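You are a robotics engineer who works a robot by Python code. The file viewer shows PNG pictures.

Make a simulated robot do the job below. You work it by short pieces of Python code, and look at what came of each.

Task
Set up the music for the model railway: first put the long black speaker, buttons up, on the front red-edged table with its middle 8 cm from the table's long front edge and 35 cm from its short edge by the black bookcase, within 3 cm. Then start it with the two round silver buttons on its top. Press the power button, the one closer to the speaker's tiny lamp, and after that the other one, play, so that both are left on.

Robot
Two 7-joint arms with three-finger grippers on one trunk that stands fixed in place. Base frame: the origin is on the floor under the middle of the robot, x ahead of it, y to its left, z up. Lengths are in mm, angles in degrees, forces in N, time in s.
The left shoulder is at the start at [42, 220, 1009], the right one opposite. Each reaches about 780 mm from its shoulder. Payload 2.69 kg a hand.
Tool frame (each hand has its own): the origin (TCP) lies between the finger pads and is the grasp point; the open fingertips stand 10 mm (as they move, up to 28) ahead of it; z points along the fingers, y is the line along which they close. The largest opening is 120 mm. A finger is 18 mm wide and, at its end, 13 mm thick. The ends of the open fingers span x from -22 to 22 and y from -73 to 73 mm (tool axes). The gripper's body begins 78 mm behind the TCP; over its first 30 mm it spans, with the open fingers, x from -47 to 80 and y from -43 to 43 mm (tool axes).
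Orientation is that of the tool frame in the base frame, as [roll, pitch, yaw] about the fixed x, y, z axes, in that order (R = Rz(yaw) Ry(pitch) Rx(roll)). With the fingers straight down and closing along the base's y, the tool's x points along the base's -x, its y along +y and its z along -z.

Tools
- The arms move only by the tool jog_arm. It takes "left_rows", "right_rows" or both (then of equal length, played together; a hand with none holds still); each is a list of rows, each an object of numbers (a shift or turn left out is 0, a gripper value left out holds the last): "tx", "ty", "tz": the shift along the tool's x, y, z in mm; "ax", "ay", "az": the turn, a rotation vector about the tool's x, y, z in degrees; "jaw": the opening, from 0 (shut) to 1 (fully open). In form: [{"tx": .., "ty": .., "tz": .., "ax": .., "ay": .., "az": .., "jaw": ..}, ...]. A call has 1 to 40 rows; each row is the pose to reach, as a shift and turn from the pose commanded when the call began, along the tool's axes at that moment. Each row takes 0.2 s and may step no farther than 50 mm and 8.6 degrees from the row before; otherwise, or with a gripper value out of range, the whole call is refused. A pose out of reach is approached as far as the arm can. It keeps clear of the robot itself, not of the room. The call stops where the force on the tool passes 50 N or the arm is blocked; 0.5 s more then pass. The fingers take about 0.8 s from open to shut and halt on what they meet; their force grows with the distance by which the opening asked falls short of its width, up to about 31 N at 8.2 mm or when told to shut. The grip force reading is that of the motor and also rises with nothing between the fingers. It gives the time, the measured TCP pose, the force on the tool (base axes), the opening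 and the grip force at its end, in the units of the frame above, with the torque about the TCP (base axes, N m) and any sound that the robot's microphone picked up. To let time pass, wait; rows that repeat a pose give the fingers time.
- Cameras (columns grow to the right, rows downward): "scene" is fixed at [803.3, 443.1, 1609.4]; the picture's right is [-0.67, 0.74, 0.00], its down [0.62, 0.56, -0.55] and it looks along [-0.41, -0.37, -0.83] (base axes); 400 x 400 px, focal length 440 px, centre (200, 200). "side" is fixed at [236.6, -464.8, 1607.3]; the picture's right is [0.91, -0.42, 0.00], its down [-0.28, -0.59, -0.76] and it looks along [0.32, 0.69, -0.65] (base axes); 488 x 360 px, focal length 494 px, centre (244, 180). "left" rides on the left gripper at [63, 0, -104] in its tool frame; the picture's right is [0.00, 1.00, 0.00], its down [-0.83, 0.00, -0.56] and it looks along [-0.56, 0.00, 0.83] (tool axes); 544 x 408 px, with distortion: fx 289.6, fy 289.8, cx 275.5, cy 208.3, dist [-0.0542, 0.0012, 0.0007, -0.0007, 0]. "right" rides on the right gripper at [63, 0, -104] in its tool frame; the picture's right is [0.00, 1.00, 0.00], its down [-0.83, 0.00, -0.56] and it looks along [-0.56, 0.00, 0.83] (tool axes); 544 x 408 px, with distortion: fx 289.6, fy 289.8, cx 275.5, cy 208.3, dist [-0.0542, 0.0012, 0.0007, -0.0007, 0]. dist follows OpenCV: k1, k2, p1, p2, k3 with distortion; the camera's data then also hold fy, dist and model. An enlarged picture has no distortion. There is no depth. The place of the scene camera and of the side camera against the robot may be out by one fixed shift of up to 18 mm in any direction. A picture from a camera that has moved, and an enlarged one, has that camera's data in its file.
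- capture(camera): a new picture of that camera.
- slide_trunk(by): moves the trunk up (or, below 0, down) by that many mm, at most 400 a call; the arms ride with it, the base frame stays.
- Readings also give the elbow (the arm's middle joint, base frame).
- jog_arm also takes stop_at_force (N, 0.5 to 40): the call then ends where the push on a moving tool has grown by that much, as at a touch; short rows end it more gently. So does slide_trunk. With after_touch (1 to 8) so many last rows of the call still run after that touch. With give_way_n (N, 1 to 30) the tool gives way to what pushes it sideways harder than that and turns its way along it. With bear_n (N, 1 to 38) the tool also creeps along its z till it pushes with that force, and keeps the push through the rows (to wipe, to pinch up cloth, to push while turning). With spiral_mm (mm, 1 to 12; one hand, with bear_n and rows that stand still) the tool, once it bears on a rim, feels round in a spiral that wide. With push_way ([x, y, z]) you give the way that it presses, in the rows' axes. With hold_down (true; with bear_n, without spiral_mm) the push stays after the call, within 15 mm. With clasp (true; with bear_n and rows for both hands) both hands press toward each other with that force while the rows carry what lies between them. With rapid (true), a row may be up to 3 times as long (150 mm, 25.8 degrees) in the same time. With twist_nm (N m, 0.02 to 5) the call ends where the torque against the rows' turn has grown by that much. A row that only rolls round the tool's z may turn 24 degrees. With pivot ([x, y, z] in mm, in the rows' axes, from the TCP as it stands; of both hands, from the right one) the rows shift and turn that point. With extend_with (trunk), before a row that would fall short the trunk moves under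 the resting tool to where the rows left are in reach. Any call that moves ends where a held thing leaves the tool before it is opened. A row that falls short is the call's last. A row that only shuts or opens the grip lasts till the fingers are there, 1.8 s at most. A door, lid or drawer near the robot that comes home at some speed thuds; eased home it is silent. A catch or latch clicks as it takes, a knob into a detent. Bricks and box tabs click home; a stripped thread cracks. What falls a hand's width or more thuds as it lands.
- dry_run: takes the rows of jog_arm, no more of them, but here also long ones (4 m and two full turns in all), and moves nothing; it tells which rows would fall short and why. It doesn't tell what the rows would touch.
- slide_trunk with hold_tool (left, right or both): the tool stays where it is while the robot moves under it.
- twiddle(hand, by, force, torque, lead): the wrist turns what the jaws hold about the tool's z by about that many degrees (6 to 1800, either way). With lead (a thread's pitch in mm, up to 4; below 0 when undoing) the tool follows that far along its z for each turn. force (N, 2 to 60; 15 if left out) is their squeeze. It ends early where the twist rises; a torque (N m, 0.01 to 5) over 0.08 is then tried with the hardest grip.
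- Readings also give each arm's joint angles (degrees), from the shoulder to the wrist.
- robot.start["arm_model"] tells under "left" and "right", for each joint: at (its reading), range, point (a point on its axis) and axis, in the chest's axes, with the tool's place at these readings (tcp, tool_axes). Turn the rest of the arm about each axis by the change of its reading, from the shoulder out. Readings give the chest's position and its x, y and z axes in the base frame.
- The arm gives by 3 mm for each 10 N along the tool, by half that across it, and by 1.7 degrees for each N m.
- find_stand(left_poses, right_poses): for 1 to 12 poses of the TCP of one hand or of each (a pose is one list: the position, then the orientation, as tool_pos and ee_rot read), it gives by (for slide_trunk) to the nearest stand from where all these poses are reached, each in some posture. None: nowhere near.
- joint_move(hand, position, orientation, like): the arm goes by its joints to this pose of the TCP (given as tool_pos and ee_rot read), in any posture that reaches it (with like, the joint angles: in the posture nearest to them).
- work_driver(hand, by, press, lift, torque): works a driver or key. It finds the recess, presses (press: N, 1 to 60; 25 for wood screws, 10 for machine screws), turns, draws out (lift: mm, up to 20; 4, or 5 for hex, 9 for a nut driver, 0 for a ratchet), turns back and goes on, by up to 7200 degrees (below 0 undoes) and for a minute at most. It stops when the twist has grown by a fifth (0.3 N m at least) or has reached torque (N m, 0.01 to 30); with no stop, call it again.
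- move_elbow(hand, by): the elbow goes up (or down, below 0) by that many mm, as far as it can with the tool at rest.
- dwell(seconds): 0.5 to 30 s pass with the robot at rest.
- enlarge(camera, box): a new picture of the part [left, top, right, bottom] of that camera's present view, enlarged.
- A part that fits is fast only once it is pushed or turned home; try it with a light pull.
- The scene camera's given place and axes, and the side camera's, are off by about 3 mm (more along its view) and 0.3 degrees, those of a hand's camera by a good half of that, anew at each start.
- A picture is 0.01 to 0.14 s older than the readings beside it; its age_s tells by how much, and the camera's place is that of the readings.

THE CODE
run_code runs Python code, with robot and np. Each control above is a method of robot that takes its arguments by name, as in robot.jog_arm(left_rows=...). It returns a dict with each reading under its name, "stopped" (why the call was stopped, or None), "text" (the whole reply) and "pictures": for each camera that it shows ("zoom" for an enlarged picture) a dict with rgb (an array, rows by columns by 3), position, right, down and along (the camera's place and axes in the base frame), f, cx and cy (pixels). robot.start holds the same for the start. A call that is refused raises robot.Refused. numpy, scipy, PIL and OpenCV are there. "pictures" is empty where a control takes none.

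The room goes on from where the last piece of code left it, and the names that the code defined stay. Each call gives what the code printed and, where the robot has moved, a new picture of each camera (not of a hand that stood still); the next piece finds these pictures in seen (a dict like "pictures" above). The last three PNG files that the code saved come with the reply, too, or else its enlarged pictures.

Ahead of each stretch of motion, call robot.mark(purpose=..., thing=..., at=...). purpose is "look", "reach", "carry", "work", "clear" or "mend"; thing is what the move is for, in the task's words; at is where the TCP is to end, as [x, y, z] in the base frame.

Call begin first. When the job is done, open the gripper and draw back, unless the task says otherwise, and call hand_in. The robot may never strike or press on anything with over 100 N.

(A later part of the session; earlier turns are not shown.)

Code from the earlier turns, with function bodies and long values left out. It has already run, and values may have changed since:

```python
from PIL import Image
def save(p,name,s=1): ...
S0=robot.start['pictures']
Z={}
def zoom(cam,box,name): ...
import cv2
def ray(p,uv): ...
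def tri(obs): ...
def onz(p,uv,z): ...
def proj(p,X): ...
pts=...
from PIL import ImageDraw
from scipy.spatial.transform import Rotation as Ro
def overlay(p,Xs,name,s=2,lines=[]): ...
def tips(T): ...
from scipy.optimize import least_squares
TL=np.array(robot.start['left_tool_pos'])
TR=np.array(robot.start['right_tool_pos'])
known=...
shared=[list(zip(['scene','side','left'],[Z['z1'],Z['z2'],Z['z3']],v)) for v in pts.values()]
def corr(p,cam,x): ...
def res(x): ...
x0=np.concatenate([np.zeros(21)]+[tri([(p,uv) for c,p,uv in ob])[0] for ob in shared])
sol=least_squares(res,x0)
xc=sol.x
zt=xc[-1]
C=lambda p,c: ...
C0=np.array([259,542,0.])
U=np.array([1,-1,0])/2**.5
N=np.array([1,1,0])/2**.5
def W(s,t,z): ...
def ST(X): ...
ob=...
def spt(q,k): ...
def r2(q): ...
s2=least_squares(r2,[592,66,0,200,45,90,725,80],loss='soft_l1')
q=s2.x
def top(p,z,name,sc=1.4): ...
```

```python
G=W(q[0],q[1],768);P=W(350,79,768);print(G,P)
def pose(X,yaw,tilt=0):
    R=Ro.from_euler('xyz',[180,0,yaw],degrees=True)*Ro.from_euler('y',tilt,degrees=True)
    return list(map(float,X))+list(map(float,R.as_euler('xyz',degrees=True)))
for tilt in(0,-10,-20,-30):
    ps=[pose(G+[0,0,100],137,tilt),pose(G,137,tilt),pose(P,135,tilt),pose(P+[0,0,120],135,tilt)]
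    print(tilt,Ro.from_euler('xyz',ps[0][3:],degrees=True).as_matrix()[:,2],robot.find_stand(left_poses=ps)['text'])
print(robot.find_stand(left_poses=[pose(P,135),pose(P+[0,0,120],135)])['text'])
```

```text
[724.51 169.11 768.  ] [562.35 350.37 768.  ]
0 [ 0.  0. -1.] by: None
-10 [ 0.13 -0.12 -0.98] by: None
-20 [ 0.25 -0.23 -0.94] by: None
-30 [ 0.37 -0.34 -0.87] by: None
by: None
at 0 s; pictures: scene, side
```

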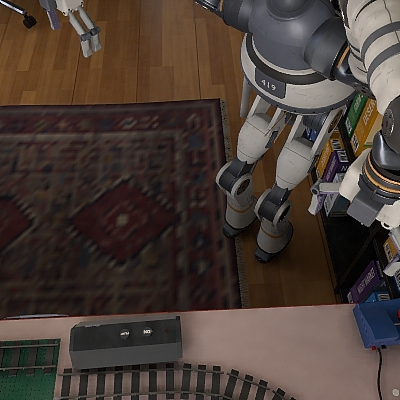

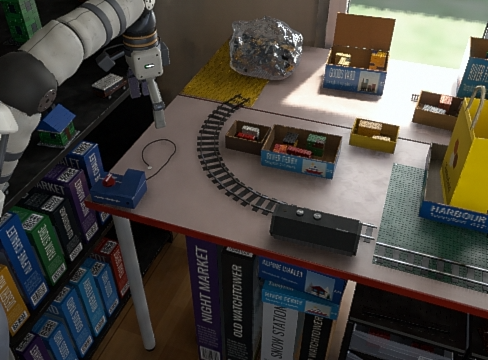

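```python
st=robot.start
def Rof(e):return Ro.from_euler('xyz',e,degrees=True)
def row(p0,R0,p,R,jaw=None):
    t=R0.inv().apply(np.array(p)-p0);a=np.degrees((R0.inv()*R).as_rotvec())
    r=dict(tx=t[0],ty=t[1],tz=t[2],ax=a[0],ay=a[1],az=a[2])
    if jaw is not None:r['jaw']=jaw
    return {k:float(v) for k,v in r.items()}
p0=np.array(st['left_tool_pos']);R0=Rof(st['left_ee_rot'])
for X in(P+[0,0,120],P,G+[0,0,100],G):
    print(X,robot.dry_run(left_rows=[row(p0,R0,X,Rof([180,0,137]))])['text'])
m=st['arm_model']['left'];pt=np.array(m['point'])
print(np.linalg.norm(pt[3]-pt[1]),np.linalg.norm(pt[5]-pt[3]),np.linalg.norm(m['tcp']-pt[5]))
A=np.array(st['chest axes']).T;print(A@pt[1]+st['chest position'],A@np.array(m['tcp'])+st['chest position'])
```

```text
[562.35 350.37 888.  ] every row is in reach
[562.35 350.37 768.  ] every row is in reach
[724.51 169.11 868.  ] left hand would fall short: row 1 (row 1: the arm is stretched; short by 206.0 mm and 21.0 degrees; no clear posture reaches the last pose from here; with extend_with the robot looks for a place from which the rows are in reach)
[724.51 169.11 768.  ] left hand would fall short: row 1 (row 1: the arm is stretched; short by 204.0 mm and 19.0 degrees; no clear posture reaches the last pose from here; with extend_with the robot looks for a place from which the rows are in reach)
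292.6340547509808 270.2592459102926 220.4394474680065
[  41.77  219.91 1009.05] [ 431.36  385.48 1054.46]
at 0 s; pictures: scene, side
```

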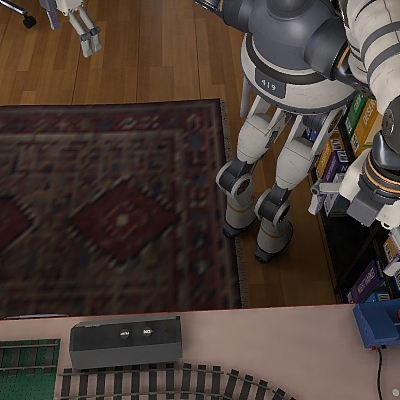

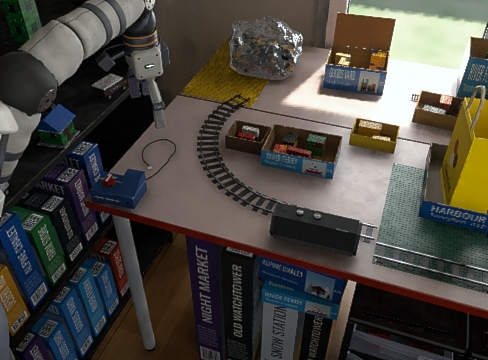

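```python
r=robot.find_stand(left_poses=[pose([431,385,1054],180)]);print(r['text'],[k for k in r])
for z in(900,768,650,550,450):
    print(z,[(x,robot.find_stand(left_poses=[pose([x,200,z],137)]).get('by')) for x in(500,550,575,600,625,650,700)])
```

```text
by: 0.0 ['stopped', 'text', 'by', 'pictures']
900 [(500, 0.0), (550, 0.0), (575, None), (600, None), (625, None), (650, None), (700, None)]
768 [(500, -100.0), (550, -100.0), (575, -100.0), (600, None), (625, None), (650, None), (700, None)]
650 [(500, -100.0), (550, -200.0), (575, -200.0), (600, -200.0), (625, None), (650, None), (700, None)]
550 [(500, -200.0), (550, -300.0), (575, -300.0), (600, -300.0), (625, -300.0), (650, None), (700, None)]
450 [(500, -200.0), (550, -300.0), (575, -300.0), (600, -300.0), (625, -300.0), (650, None), (700, None)]
at 0 s; pictures: scene, side
```

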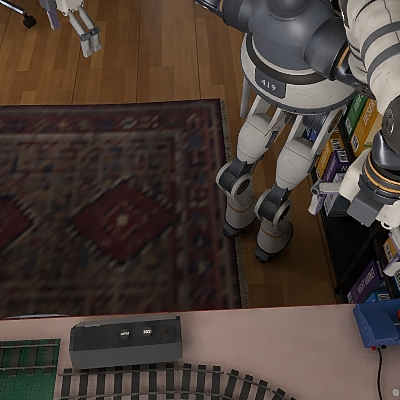

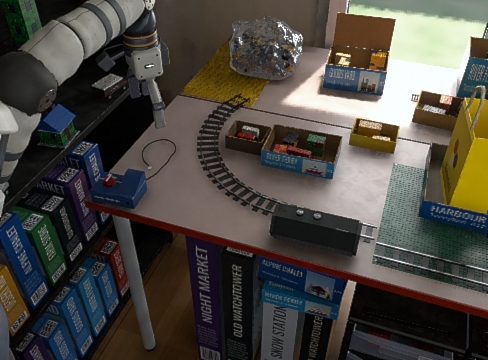

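```python
for uv in[(800,545),(845,735)]:print('bookcase foot',ST(onz(C(S0['scene'],'scene'),np.array(uv)/2.5,0)))
EZ=np.array([0,0,1.])
def frame(yaw):
    a=np.radians(yaw);return U*np.cos(a)+N*np.sin(a),-U*np.sin(a)+N*np.cos(a)
def grasp(c,yaw,th=20,back=22,dy=0):
    ax,la=frame(yaw)
    y=la*np.cos(np.pi/6)+EZ*.5;rad=la*.5-EZ*np.cos(np.pi/6)
    t=np.radians(th);z=rad*np.cos(t)+ax*np.sin(t);x=np.cross(y,z)
    return c-z*back+ax*11*np.tan(t)+y*dy,Ro.from_matrix(np.stack([x,y,z],1))
cS=W(q[0],q[1],q[6]+q[7]/2);cP=W(350,79,cS[2])
for th in(15,20,25):
    g,Rg=grasp(cS,q[2],th);pl,Rp=grasp(cP,0,th);z=Rg.as_matrix()[:,2]
    way=[(g-z*110,Rg),(g,Rg),(g+[-5,5,35],Rg),(pl+[0,0,35],Rp),(pl,Rp),(pl-z*80,Rp)]
    r=robot.dry_run(left_rows=[row(p0,R0,*w) for w in way])
    print(th,g,Rg.as_euler('xyz',degrees=True),[round(np.linalg.norm(w[0]-220.4*w[1].as_matrix()[:,2]-[42,220,1009])) for w in way],r['text'],list(r))
```

```text
bookcase foot [ -91.65 -636.92    0.  ]
bookcase foot [ -92.36 -295.96    0.  ]
15 [715.26 163.21 784.72] [149.13  12.95 129.42] [518, 569, 561, 405, 407, 363] left hand would fall short: row 2 (row 2: the arm is stretched; short by 8.0 mm and 0.0 degrees; another posture of the arm reaches the last pose; with extend_with the robot looks for a place from which the rows are in reach) ['stopped', 'text', 'left hand would fall short', 'pictures']
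20 [714.89 163.95 784.22] [148.43  17.23 126.73] [495, 555, 547, 398, 401, 352] left hand would fall short: row 6 (row 6: joint 1 at its end (1 is at the shoulder); short by 6.0 mm and 0.0 degrees; another posture of the arm reaches the last pose; with extend_with the robot looks for a place from which the rows are in reach) ['stopped', 'text', 'left hand would fall short', 'pictures']
25 [714.67 164.65 783.59] [147.5   21.47 123.92] [475, 543, 535, 394, 397, 345] left hand would fall short: row 6 (row 6: joint 1 at its end (1 is at the shoulder); short by 15.0 mm and 0.0 degrees; another posture of the arm reaches the last pose; with extend_with the robot looks for a place from which the rows are in reach) ['stopped', 'text', 'left hand would fall short', 'pictures']
at 0 s; pictures: scene, side
```

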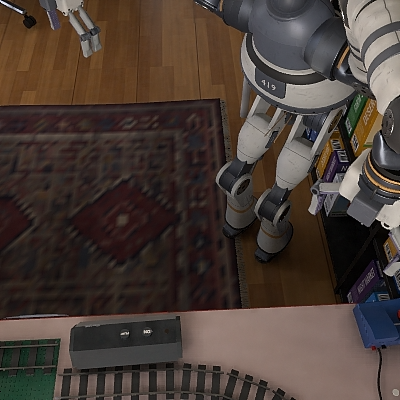

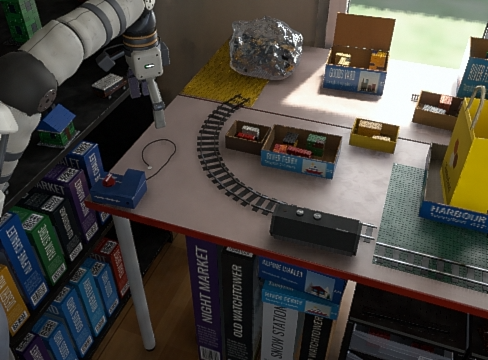

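```python
from scipy.spatial.transform import Slerp
TH=22
g,Rg=grasp(cS,q[2],TH);zg=Rg.as_matrix()[:,2]
cur=[p0,Rof([180,0,180]),1.0]
def line(pa,Ra,pb,Rb,n,ja=None,jb=None):
    sl=Slerp([0,1],Ro.concatenate([Ra,Rb]));o=[]
    for i in range(1,n+1):
        u=i/n;u=u*u*(3-2*u)
        o.append((pa+(pb-pa)*u,sl(u),None if jb is None else ja+(jb-ja)*u))
    return o
def show(r):
    print({k:r[k] for k in r if k.startswith('left') or k in('stopped','clock','chest position','sound')})
    print([l for l in r['text'].split('\n') if not l.startswith(('left_','right_','chest','trunk','clock'))])
def go(path,dry=False,**kw):
    global last
    rows=[row(cur[0],cur[1],*w) for w in path]
    d=robot.dry_run(left_rows=rows)['text']
    if dry or 'every row' not in d:
        print(d);return None
    last=robot.jog_arm(left_rows=rows,**kw);show(last)
    if last['stopped']:cur[0]=np.array(last['left_tool_pos']);cur[1]=Rof(last['left_ee_rot'])
    else:cur[0],cur[1]=path[-1][0],path[-1][1]
    print('cmd',cur[0],cur[1].as_euler('xyz',degrees=True))
    return last
cur[1]=R0
pre=g-zg*85
robot.mark(purpose='reach',thing='long black speaker',at=[float(v) for v in g])
go(line(cur[0],cur[1],pre,Rg,13,1.0,0.8))
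```

```text
{'stopped': None, 'clock': 3.2, 'left_tool_pos': [664.5, 156.6, 850.6], 'left_ee_rot': [148.2, 18.8, 125.7], 'left_force': [0.1, -0.5, -0.7], 'left_torque': [-0.01, 0.0, -0.01], 'left_opening': 95.5, 'left_grip_force': 0.0, 'left_joint angles': [145.2, -18.8, -13.1, 65.9, 19.0, -24.2, -48.8], 'left_elbow': [290.9, 128.7, 1136.4], "left joints allow a turn about the tool's z of": [170.0, -20.0], 'chest position': [23.4, -0.3, 1016.3]}
["left joints allow a turn about the tool's z of: [170.0, -20.0]"]
cmd [664.63 157.09 852.24] [148.09  18.93 125.63]
at 3 s; pictures: scene, left, side
```

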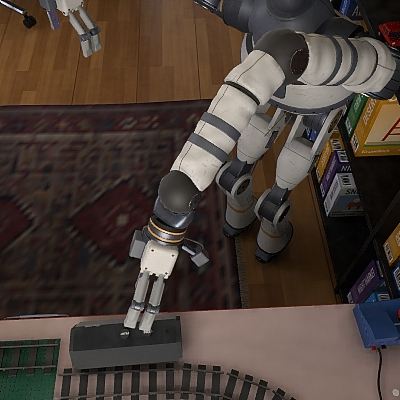

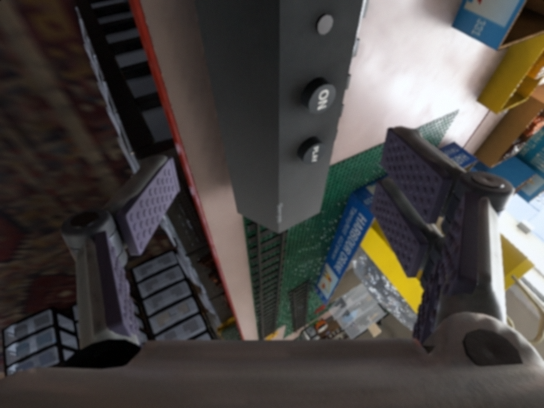

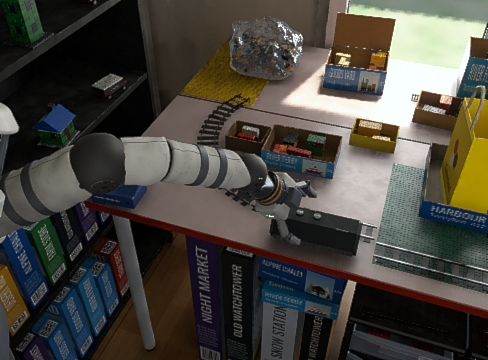

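```python
zoom('left',[130,0,450,250],'y1')
def wire(q):
    ring=[(-1,1),(1,1),(1,0),(1,-1),(-1,-1),(-1,0),(-1,1)]
    L=[[spt(q,(e,)+k) for k in ring] for e in(-1,1)]
    L+=[[spt(q,(e,)+k) for e in(-1,1)] for k in[(-1,1),(1,1),(-1,0)]]
    return L
overlay(Z['y1'],xc[21:30].reshape(-1,3),'a.png',2,wire(q)+[[W(500,0,727),W(900,0,727)]])
zoom('side',[240,160,380,270],'y2')
overlay(C(Z['y2'],'side'),[np.array(last['left_tool_pos'])+Rof(last['left_ee_rot']).apply(v) for v in[(9,-48,20),(-9,-48,20),(9,-61,20),(-9,-61,20),(22,48,20),(-22,48,20)]],'b.png',2)
```

```text
y1 {'position': array([569.6, 198.7, 915.7]), 'right': array([0.59, 0.63, 0.5 ]), 'down': array([ 0.13, -0.69,  0.71]), 'along': array([ 0.79, -0.36, -0.49]), 'f': 451.2, 'cx': 246.5, 'cy': 343.2, 'age_s': 0.025, 'rgb': (410, 544, 3)}
y2 {'position': array([ 236.6, -464.8, 1607.3]), 'right': array([ 0.91, -0.42,  0.  ]), 'down': array([-0.28, -0.59, -0.76]), 'along': array([ 0.32,  0.69, -0.65]), 'f': 1618.5, 'cx': 28.0, 'cy': 65.5, 'age_s': 0.082, 'rgb': (360, 488, 3)}
at 3 s; pictures: a.png, y2.png, b.png
```

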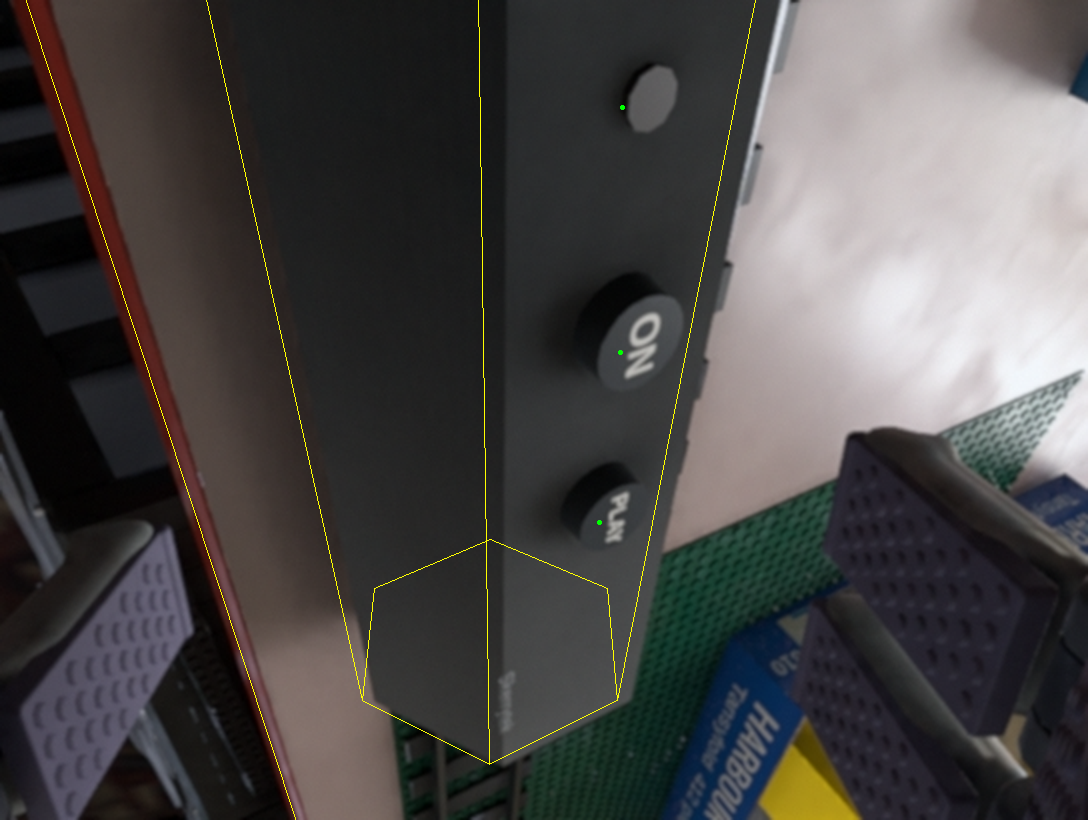

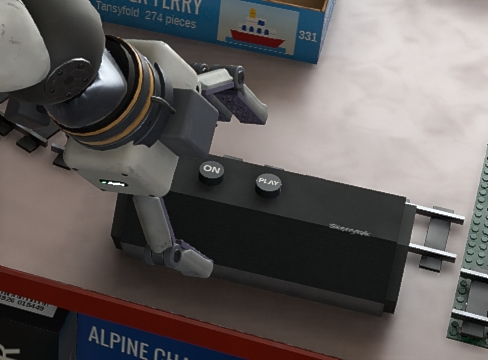

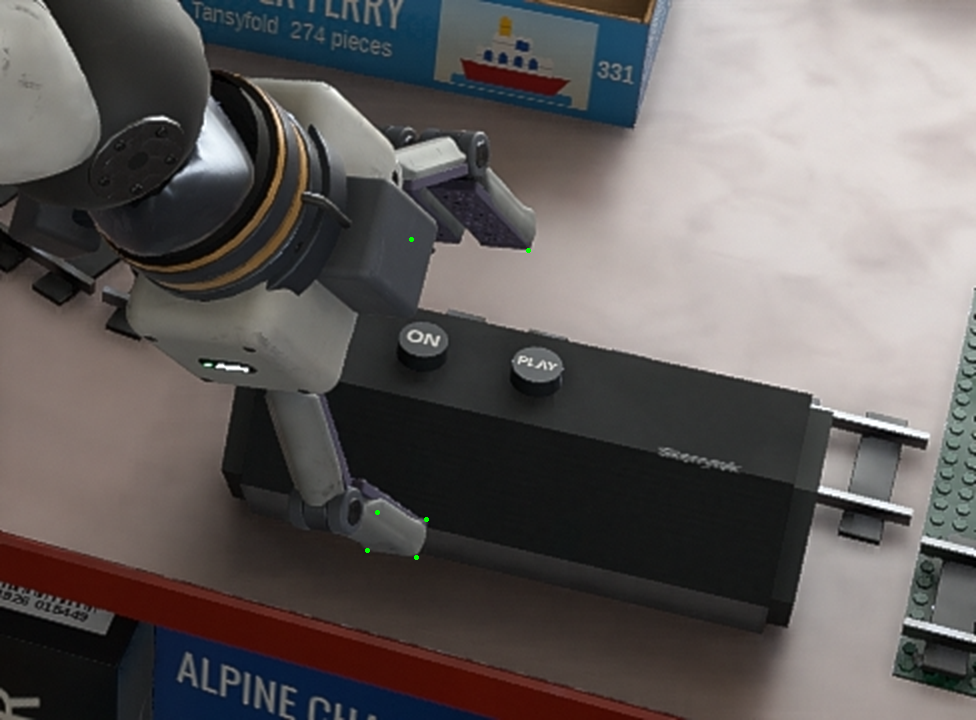

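```python
g,Rg=grasp(cS,q[2],TH,back=22,dy=1.5)
go(line(cur[0],cur[1],g,Rg,6,0.8,0.76),stop_at_force=8)
zoom('side',[270,180,360,270],'y2')
```

```text
{'stopped': None, 'clock': 7.1, 'left_tool_pos': [714.5, 166.0, 784.9], 'left_ee_rot': [148.4, 18.7, 125.8], 'left_force': [0.3, -0.3, 0.2], 'left_torque': [-0.01, -0.01, 0.02], 'left_opening': 92.9, 'left_grip_force': 0.1, 'left_joint angles': [123.1, -14.0, -20.5, 35.5, 15.7, -32.6, -42.8], 'left_elbow': [326.5, 158.9, 1036.2], "left joints allow a turn about the tool's z of": [150.0, -230.0], 'chest position': [23.4, -0.3, 1016.3]}
["left joints allow a turn about the tool's z of: [150.0, -230.0]"]
cmd [715.67 165.18 784.74] [148.09  18.93 125.63]
y2 {'position': array([ 236.6, -464.8, 1607.3]), 'right': array([ 0.91, -0.42,  0.  ]), 'down': array([-0.28, -0.59, -0.76]), 'along': array([ 0.32,  0.69, -0.65]), 'f': 1978.2, 'cx': -40.0, 'cy': 0.0, 'age_s': 0.068, 'rgb': (360, 488, 3)}
at 7 s; pictures: scene, left, side, y2.png
```

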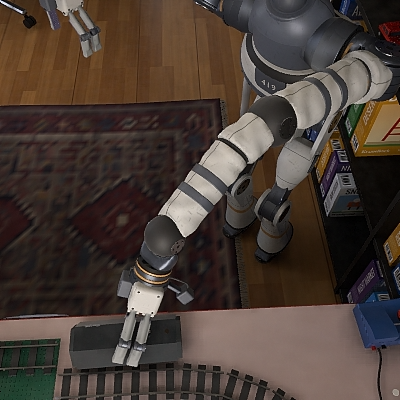

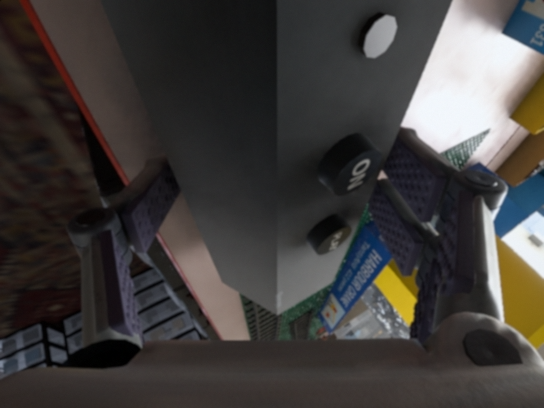

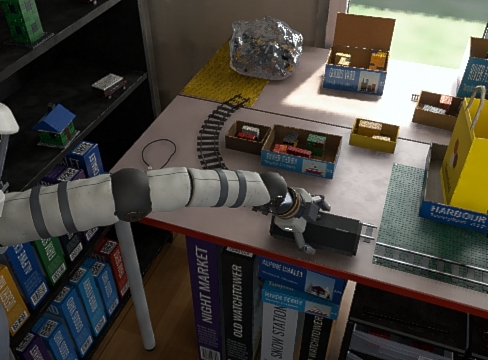

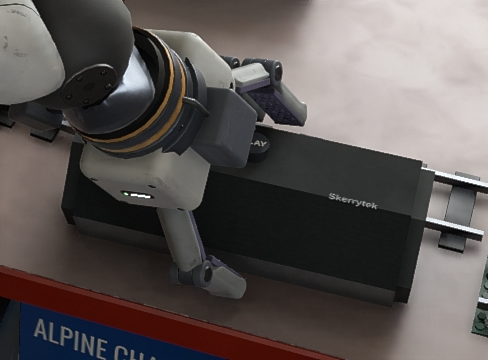

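```python
before=seen['left']
go([(cur[0],cur[1],0.0)])
zoom('side',[270,180,360,270],'y2');zoom('scene',[60,285,190,385],'y3')
```

```text
{'stopped': None, 'clock': 8.3, 'left_tool_pos': [714.4, 166.0, 785.0], 'left_ee_rot': [148.2, 18.7, 125.8], 'left_force': [-0.7, 0.1, -0.3], 'left_mean force': [0.06, -0.14, 0.63], 'left_torque': [0.0, -0.25, -0.08], 'left_opening': 76.1, 'left_grip_force': 31.0, 'left_joint angles': [123.3, -14.2, -20.6, 36.1, 15.7, -32.1, -42.7], 'left_elbow': [325.8, 159.7, 1039.5], "left joints allow a turn about the tool's z of": [150.0, -230.0], 'chest position': [23.4, -0.3, 1016.3]}
["left joints allow a turn about the tool's z of: [150.0, -230.0]"]
cmd [715.67 165.18 784.74] [148.09  18.93 125.63]
y2 {'position': array([ 236.6, -464.8, 1607.3]), 'right': array([ 0.91, -0.42,  0.  ]), 'down': array([-0.28, -0.59, -0.76]), 'along': array([ 0.32,  0.69, -0.65]), 'f': 1978.2, 'cx': -40.0, 'cy': 0.0, 'age_s': 0.118, 'rgb': (360, 488, 3)}
y3 {'position': array([ 803.3,  443.1, 1609.4]), 'right': array([-0.67,  0.74,  0.  ]), 'down': array([ 0.62,  0.56, -0.55]), 'along': array([-0.41, -0.37, -0.83]), 'f': 1353.7, 'cx': 430.8, 'cy': -215.4, 'age_s': 0.096, 'rgb': (400, 400, 3)}
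at 8 s; pictures: scene, left, side, y2.png, y3.png
```

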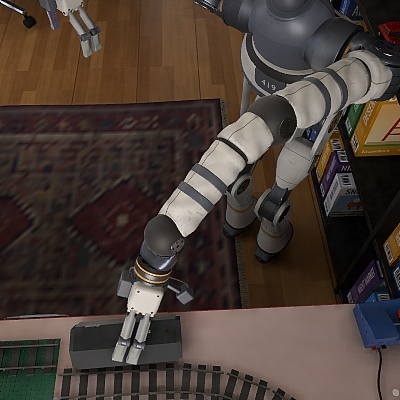

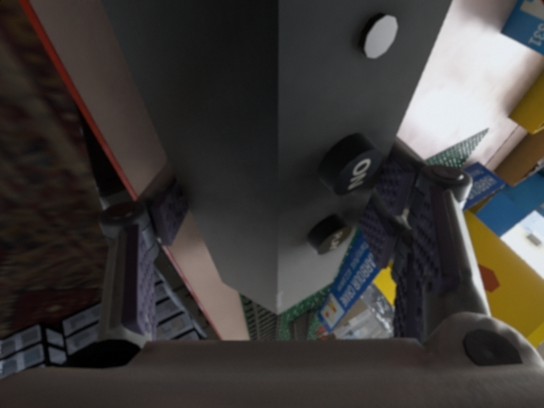

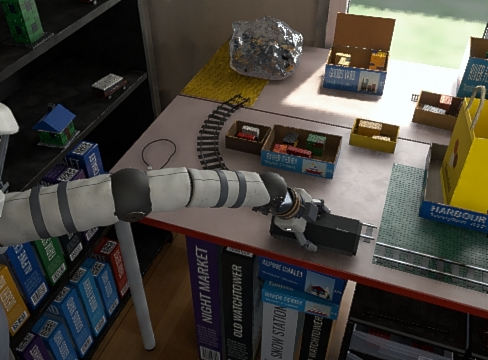

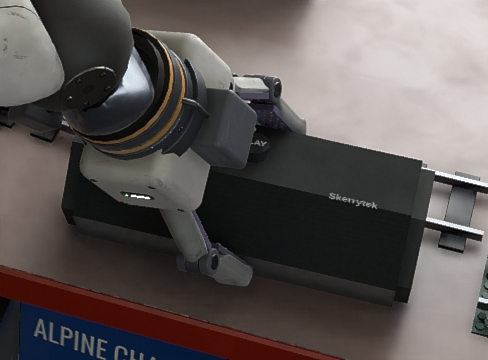

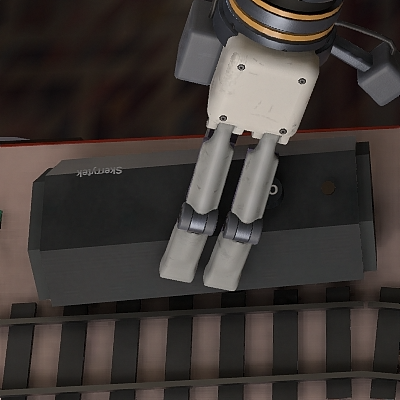

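```python
held=seen['left'];gm=np.array(last['left_tool_pos']);Rgm=Rof(last['left_ee_rot'])
cP=W(350,78,cS[2])
pl,Rp=grasp(cP,0,TH,back=22,dy=1.5)
robot.mark(purpose='carry',thing='long black speaker',at=[float(v) for v in pl])
go(line(cur[0],cur[1],g+EZ*30-U*12,Rg,5))
```

```text
{'stopped': None, 'clock': 9.8, 'left_tool_pos': [708.5, 173.2, 814.4], 'left_ee_rot': [148.4, 18.7, 125.9], 'left_force': [0.1, 1.1, -5.9], 'left_torque': [-0.01, 0.04, 0.02], 'left_opening': 76.1, 'left_grip_force': 30.7, 'left_joint angles': [130.1, -14.1, -18.1, 43.5, 16.1, -31.4, -45.7], 'left_elbow': [319.6, 159.0, 1071.3], "left joints allow a turn about the tool's z of": [150.0, -130.0], 'chest position': [23.2, -0.2, 1016.5]}
["left joints allow a turn about the tool's z of: [150.0, -130.0]"]
cmd [707.18 173.67 814.74] [148.09  18.93 125.63]
at 10 s; pictures: scene, left, side
```

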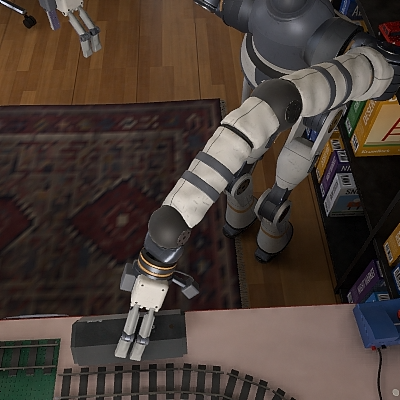

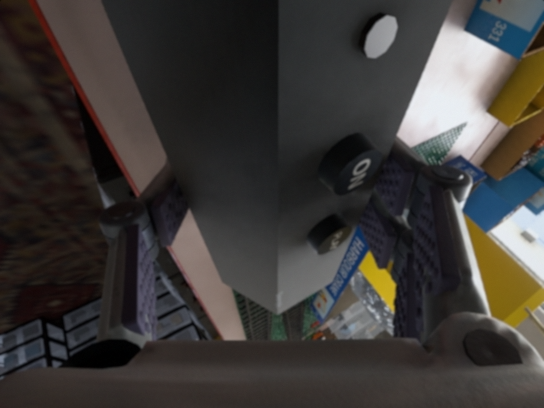

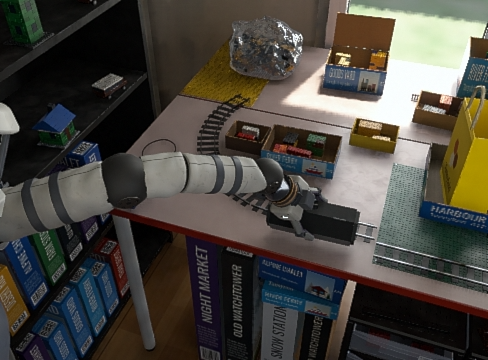

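```python
path=line(cur[0],cur[1],pl+EZ*30,Rp,12)
path=[(p-EZ*16*max(0,(i-7)/4)**1.3,R,j) for i,(p,R,j) in enumerate(path)]
go(path)
zoom('scene',[170,275,300,395],'y3')
```

```text
{'stopped': None, 'clock': 12.5, 'left_tool_pos': [554.7, 346.6, 798.2], 'left_ee_rot': [148.5, 19.0, 123.8], 'left_force': [-0.4, 0.2, -5.8], 'left_torque': [-0.01, 0.04, -0.02], 'left_opening': 76.1, 'left_grip_force': 30.4, 'left_joint angles': [157.6, 18.1, -6.2, 101.3, 2.6, 3.5, -73.2], 'left_elbow': [255.9, 312.2, 1186.0], "left joints allow a turn about the tool's z of": [200.0, -350.0], 'chest position': [23.1, -0.0, 1016.5]}
["left joints allow a turn about the tool's z of: [200.0, -350.0]"]
cmd [552.66 346.06 798.74] [148.09  18.93 123.58]
y3 {'position': array([ 803.3,  443.1, 1609.4]), 'right': array([-0.67,  0.74,  0.  ]), 'down': array([ 0.62,  0.56, -0.55]), 'along': array([-0.41, -0.37, -0.83]), 'f': 1353.7, 'cx': 92.3, 'cy': -215.4, 'age_s': 0.126, 'rgb': (400, 400, 3)}
at 13 s; pictures: scene, left, side, y3.png
```

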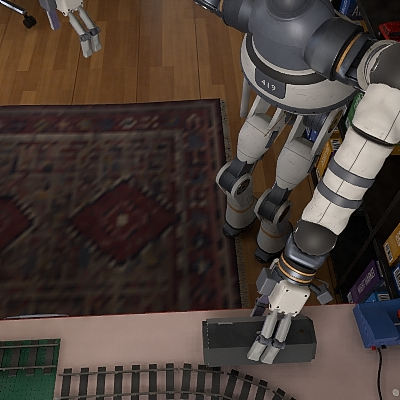

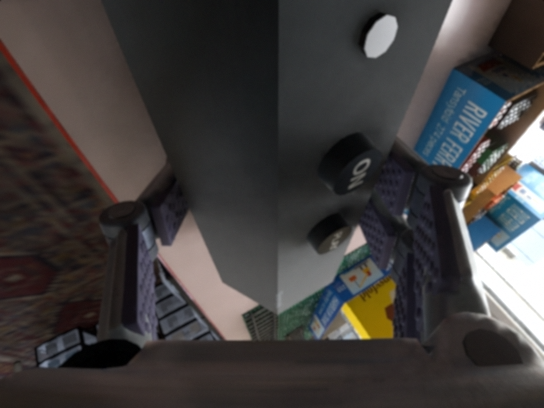

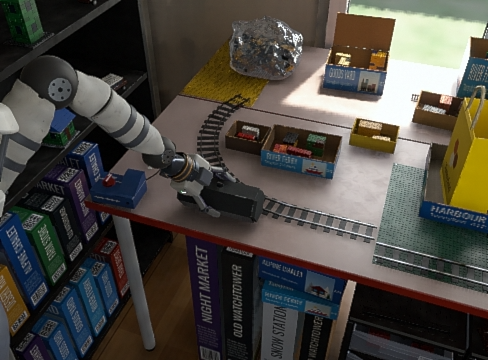

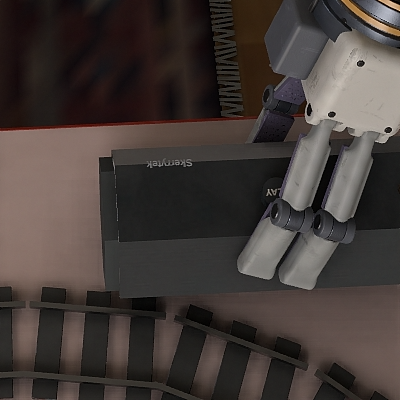

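```python
go([(pl+EZ*h,Rp,None) for h in(9,5,3,1.5,0.5,-0.5,-1.5)],stop_at_force=5)
```

```text
{'stopped': None, 'clock': 14.1, 'left_tool_pos': [553.2, 347.4, 784.2], 'left_ee_rot': [148.3, 18.8, 123.8], 'left_force': [0.5, -1.2, -2.3], 'left_torque': [0.07, 0.07, -0.02], 'left_opening': 76.1, 'left_grip_force': 30.9, 'left_joint angles': [155.3, 18.4, -5.7, 101.0, 2.2, 5.3, -73.2], 'left_elbow': [259.3, 315.8, 1180.0], "left joints allow a turn about the tool's z of": [200.0, -350.0], 'chest position': [22.9, -0.2, 1016.6]}
["left joints allow a turn about the tool's z of: [200.0, -350.0]"]
cmd [552.66 346.06 783.24] [148.09  18.93 123.58]
at 14 s; pictures: scene, left, side
```

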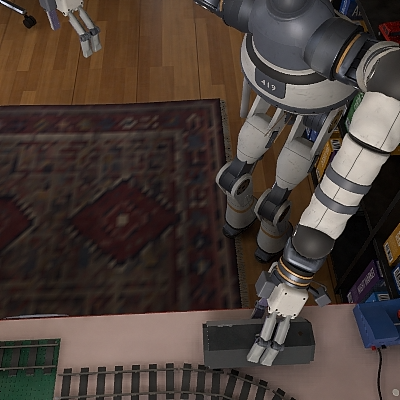

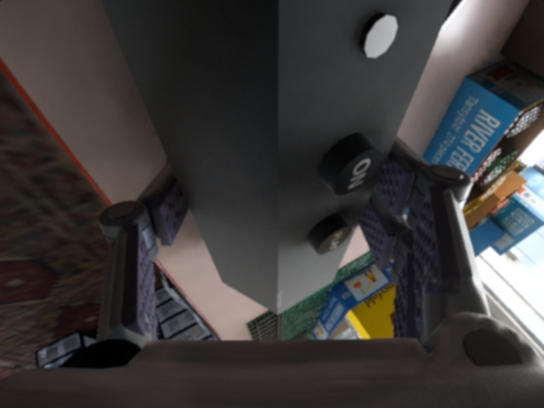

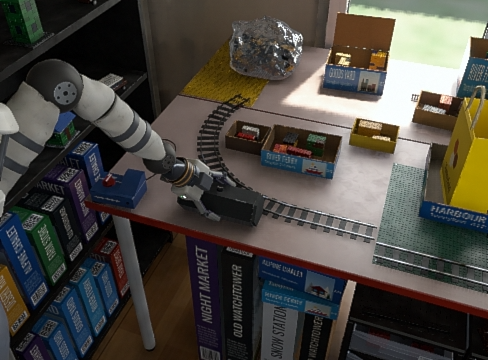

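```python
pm=np.array(last['left_tool_pos']);Rpm=Rof(last['left_ee_rot'])
mv=lambda X:pm+(Rpm*Rgm.inv()).apply(X-gm)
bON,bPL,bL=[mv(X) for X in xc[21:30].reshape(-1,3)]
print(ST(bON),ST(bPL),ST(mv(cS)))
Rv=Rof([180,0,135]);zp=Rp.as_matrix()[:,2]
hov=bON+N*3+EZ*(28+20)
a=cur[0];ctrl=[a,a-zp*70,hov+EZ*30-N*15,hov]
sl=Slerp([0,1],Ro.concatenate([Rp,Rv]));path=[];n=14
for i in range(1,n+1):
    u=i/n;u=.5*u+.5*u*u*(3-2*u)
    p=(1-u)**3*ctrl[0]+3*u*(1-u)**2*ctrl[1]+3*u*u*(1-u)*ctrl[2]+u**3*ctrl[3]
    w=np.clip((u-.15)/.85,0,1);w=w*w*(3-2*w)
    path.append((p,sl(w),float(.76*np.clip((12-i)/4,0,1))))
def clr(p,R,j):
    o=j*60;ah=28-(57-np.sqrt(57**2-(o-18.4)**2));ds=[]
    for v in[(x,-o,z) for x in(-9,9) for z in(ah,ah-15,ah-30)]+[(x,o,z) for x in(-22,22) for z in(ah,ah-15,ah-30)]:
        s,t,z=ST(p+R.apply(v))-ST(mv(cS))
        ds.append(min(max(t*np.cos(b)+z*np.sin(b) for b in np.radians(np.arange(30,360,60)))-38,max(abs(t)-8,z-46)))
    return round(min(ds))
print([clr(*w) for w in path])
go(path,dry=True)
go([path[-1],(hov-EZ*28,Rv,0),(bPL+N*3+EZ*48,Rv,0),(bPL+N*3+EZ*20,Rv,0)],dry=True)
if min(clr(*w) for w in path)>=5 and 'every row' in robot.dry_run(left_rows=[row(cur[0],cur[1],*w) for w in path])['text']:
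    robot.mark(purpose='clear',thing='long black speaker',at=[float(v) for v in a])
    go([(cur[0],cur[1],0.76)])
    robot.mark(purpose='reach',thing='power button',at=[float(v) for v in hov])
    go(path)
```

```text
[310.8   79.72 811.1 ] [350.55  79.82 811.38] [350.94  79.56 765.51]
[8, 6, 6, 15, 20, 26, 33, 37, 32, 26, 28, 29, 26, 23]
every row is in reach
every row is in reach
{'stopped': None, 'clock': 15.1, 'left_tool_pos': [553.3, 347.6, 782.6], 'left_ee_rot': [148.3, 18.7, 123.7], 'left_force': [-1.1, 0.0, 1.1], 'left_mean force': [-0.35, -0.18, 0.76], 'left_torque': [0.02, 0.02, 0.0], 'left_opening': 91.0, 'left_grip_force': 0.1, 'left_joint angles': [154.9, 18.6, -5.5, 100.9, 2.1, 5.7, -73.2], 'left_elbow': [263.4, 314.1, 1174.7], "left joints allow a turn about the tool's z of": [200.0, -350.0], 'chest position': [22.7, -0.3, 1016.5]}
["left joints allow a turn about the tool's z of: [200.0, -350.0]"]
cmd [552.66 346.06 783.24] [148.09  18.93 123.58]
{'stopped': None, 'clock': 18.4, 'left_tool_pos': [536.6, 382.3, 859.1], 'left_ee_rot': [-179.9, 0.0, 135.0], 'left_force': [-0.1, 0.3, -0.6], 'left_torque': [-0.02, 0.02, -0.02], 'left_opening': 0.0, 'left_grip_force': 24.4, 'left_joint angles': [146.1, 12.4, -15.6, 53.7, 6.6, -70.0, -66.2], 'left_elbow': [292.3, 290.2, 1146.2], "left joints allow a turn about the tool's z of": [120.0, -260.0], 'chest position': [22.8, -0.3, 1016.4]}
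["left joints allow a turn about the tool's z of: [120.0, -260.0]"]
cmd [537.26 380.72 859.1 ] [180.   0. 135.]
at 18 s; pictures: scene, left, side
```

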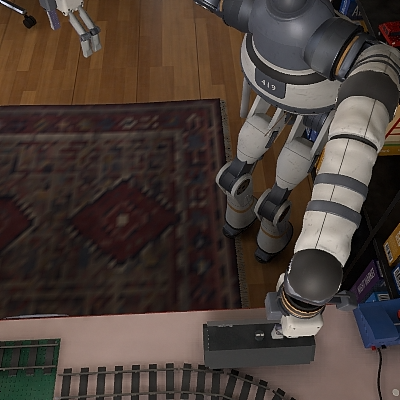

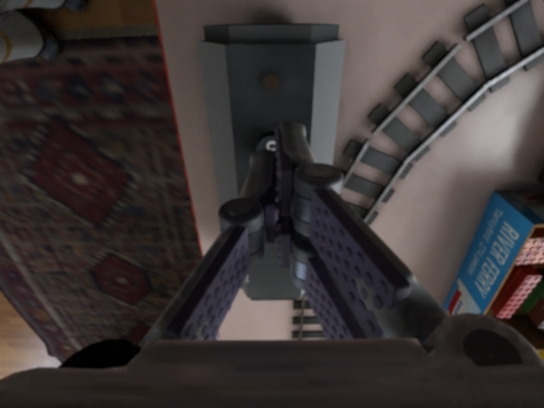

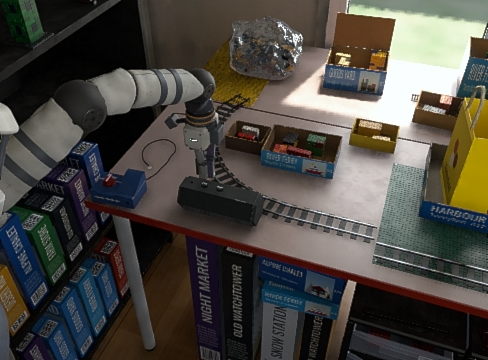

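```python
def zoomq(cam,box,name):
    Z[name]=robot.enlarge(camera=cam,box=box)['pictures']['zoom'];return Z[name]
zoomq('side',[170,155,275,235],'y2');zoomq('left',[150,10,390,190],'y1');zoomq('scene',[195,285,325,385],'y3')
q2=q.copy();c=ST(mv(cS));q2[:3]=[c[0],c[1],0.1]
T=np.array(last['left_tool_pos']);RT=Rof(last['left_ee_rot'])
tp=[T+RT.apply(v) for v in[(9,0,26),(-9,0,26),(9,-13,26),(-9,-13,26),(22,0,26),(-22,0,26)]]
overlay(C(Z['y2'],'side'),[bON,bPL,bL]+tp,'a.png',2,wire(q2))
overlay(Z['y1'],[bON,bPL,bL]+tp,'b.png',2,wire(q2)+[[W(200,0,727),W(500,0,727)]])
overlay(C(Z['y3'],'scene'),[bON,bPL,bL],'c.png',2,wire(q2))
```

```text
at 18 s; pictures: a.png, b.png, c.png
```

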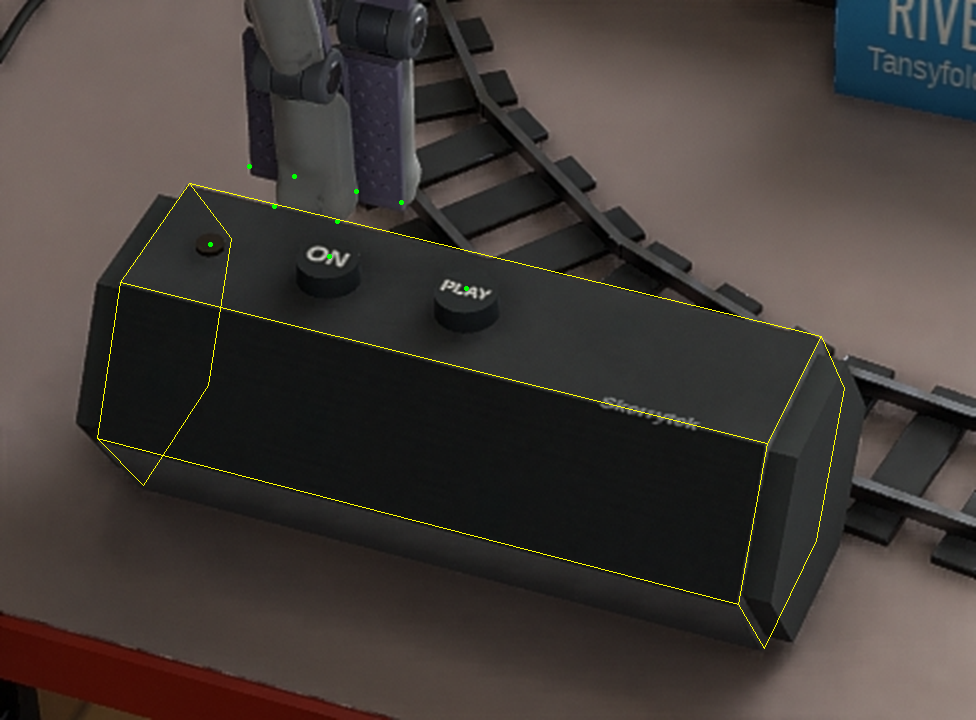

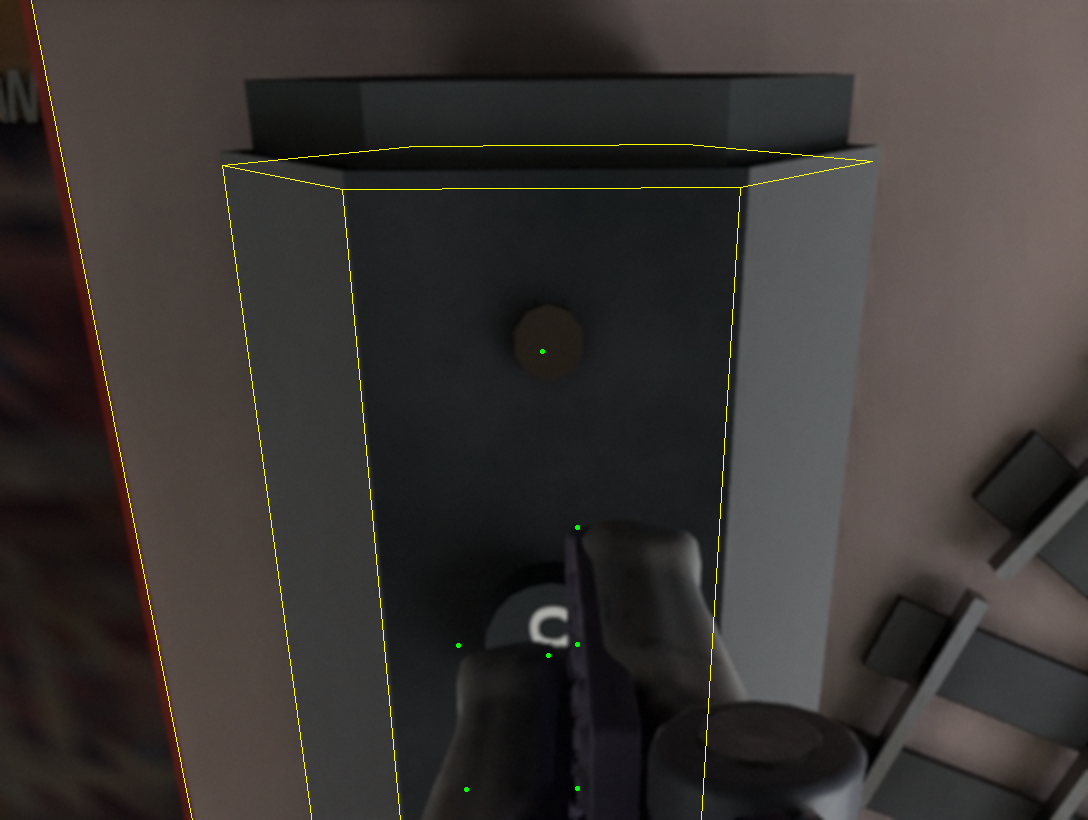

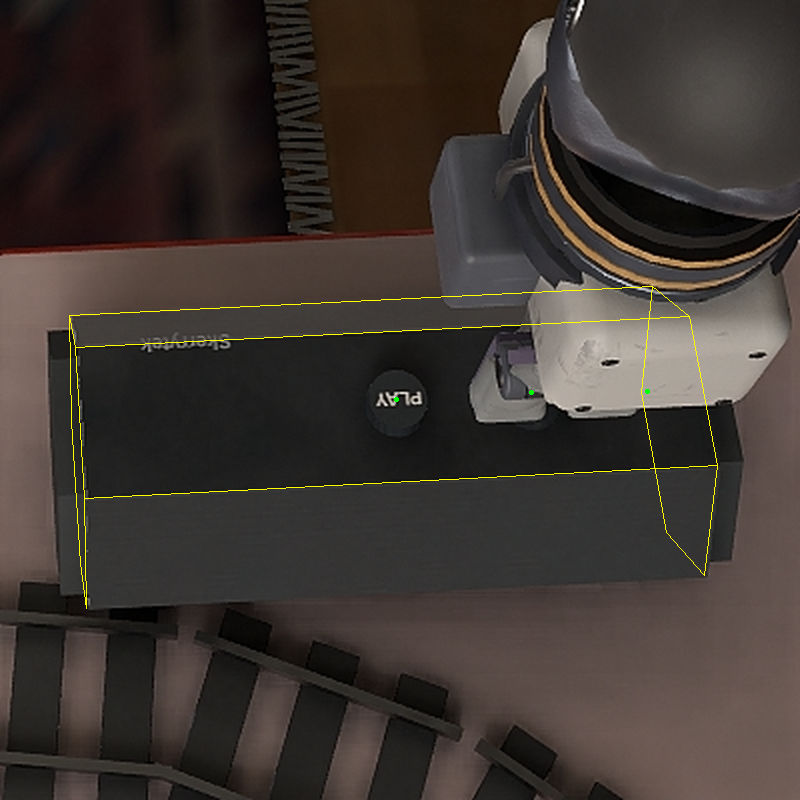

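```python
robot.mark(purpose='work',thing='power button',at=[float(v) for v in hov-EZ*26])
rows=[{'tz':float(z)} for z in[10,17,19.5,21,22.5,24,25.5,27,28.5,30]]+[{'tz':0.}]
last=robot.jog_arm(left_rows=rows,stop_at_force=7,after_touch=1);print(last['text'])
zoomq('side',[170,155,275,235],'y2');zoomq('left',[150,10,390,190],'y1');
```

```text
clock: 21.7
left_tool_pos: [536.3, 380.1, 864.7]
left_ee_rot: [180.0, 0.0, 135.0]
left_force: [-0.2, 0.3, 0.5]
left_mean force: [-0.5, -0.2, 0.91]
left_torque: [0.0, 0.02, 0.0]
left_opening: 0.0
left_grip_force: 24.5
left_joint angles: [146.8, 12.3, -15.4, 53.8, 6.1, -70.5, -65.9]
left_elbow: [286.8, 291.5, 1147.2]
right_tool_pos: [361.0, -367.9, 974.0]
right_ee_rot: [180.0, 0.0, -179.9]
right_force: [0.6, -0.6, -0.3]
right_mean force: [-0.01, -0.06, -0.28]
right_torque: [0.0, 0.0, -0.04]
right_opening: 119.9
right_grip_force: 0.1
right_joint angles: [154.7, 69.6, 74.4, 101.8, 109.8, 110.9, -146.1]
right_elbow: [139.9, -484.2, 1090.3]
left joints allow a turn about the tool's z of: [120.0, -260.0]
a touch in row 9; it went on from row 11
trunk travel left (down, up): [-376.0, 62.0]
chest position: [23.0, -0.2, 1016.3]
chest axes: [[0.9275, 0.0, -0.3737], [0.0, 1.0, -0.0001], [0.3737, 0.0001, 0.9275]]
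heard: click
at 22 s; pictures: scene, left, side, 102_zoom.png, 103_zoom.png
```

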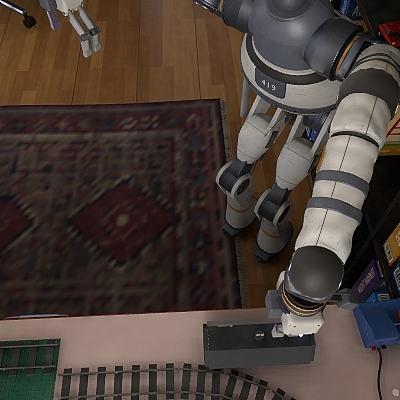

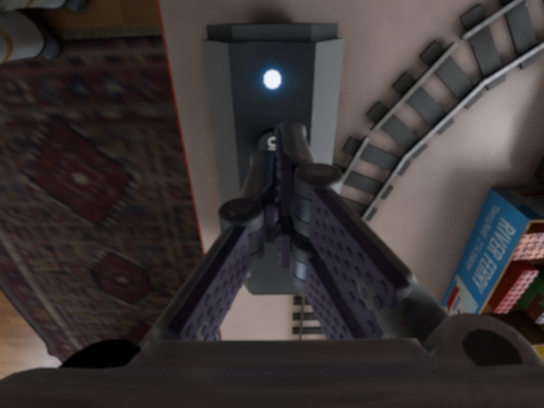

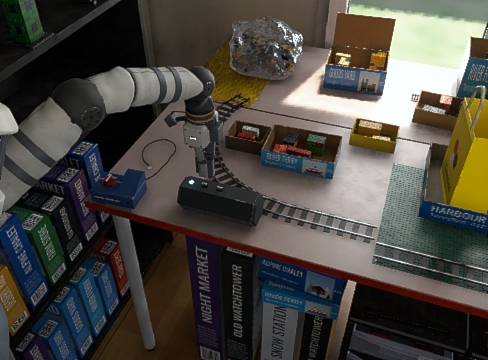

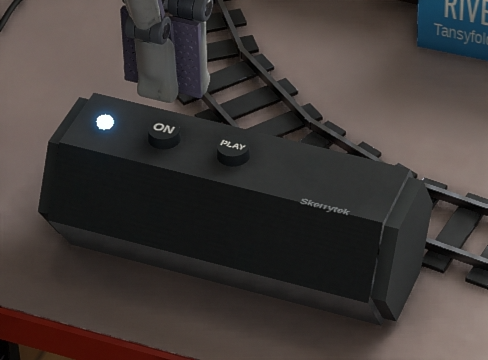

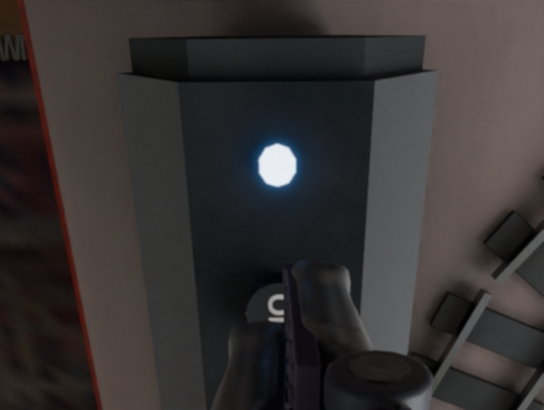

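```python
cur[0]=np.array(last['left_tool_pos']);cur[1]=Rv
h2=bPL+N*3;h2[2]=848
robot.mark(purpose='reach',thing='play button',at=[float(v) for v in h2])
path=line(cur[0],Rv,h2,Rv,4)
if go(path) and not last['stopped'] and np.linalg.norm(np.array(last['left_tool_pos'])-h2)<4:
    robot.mark(purpose='work',thing='play button',at=[float(v) for v in h2-EZ*14])
    rows=[{'tz':float(z)} for z in[6,8.5,10,11.5,13,14.5,16,17.5,19,20]]+[{'tz':-5.}]
    last=robot.jog_arm(left_rows=rows,stop_at_force=7,after_touch=1);show(last)
zoomq('side',[170,155,275,235],'y2');zoomq('left',[150,0,390,180],'y1');
```

```text
{'stopped': None, 'clock': 23.0, 'left_tool_pos': [564.6, 353.7, 849.4], 'left_ee_rot': [-179.9, 0.0, 135.0], 'left_force': [0.4, 0.7, 0.9], 'left_torque': [0.02, 0.04, 0.02], 'left_opening': 0.0, 'left_grip_force': 24.1, 'left_joint angles': [138.8, 10.3, -13.2, 41.9, 7.5, -74.9, -62.1], 'left_elbow': [309.8, 277.3, 1112.7], "left joints allow a turn about the tool's z of": [120.0, -250.0], 'chest position': [22.7, -0.3, 1016.4]}
["left joints allow a turn about the tool's z of: [120.0, -250.0]"]
cmd [565.44 352.69 848.  ] [180.   0. 135.]
{'stopped': None, 'clock': 26.0, 'left_tool_pos': [565.4, 354.2, 862.0], 'left_ee_rot': [180.0, 0.1, 135.0], 'left_force': [-0.4, 0.8, -0.3], 'left_torque': [-0.02, 0.01, 0.01], 'left_opening': 0.0, 'left_grip_force': 24.6, 'left_joint angles': [139.1, 10.5, -13.0, 39.8, 7.1, -77.2, -61.8], 'left_elbow': [306.4, 278.7, 1115.4], "left joints allow a turn about the tool's z of": [120.0, -250.0], 'chest position': [23.0, -0.2, 1016.4]}
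["left joints allow a turn about the tool's z of: [120.0, -250.0]", 'a touch in row 9; it went on from row 11', 'heard: click']
at 26 s; pictures: scene, left, side, 108_zoom.png, 109_zoom.png
```

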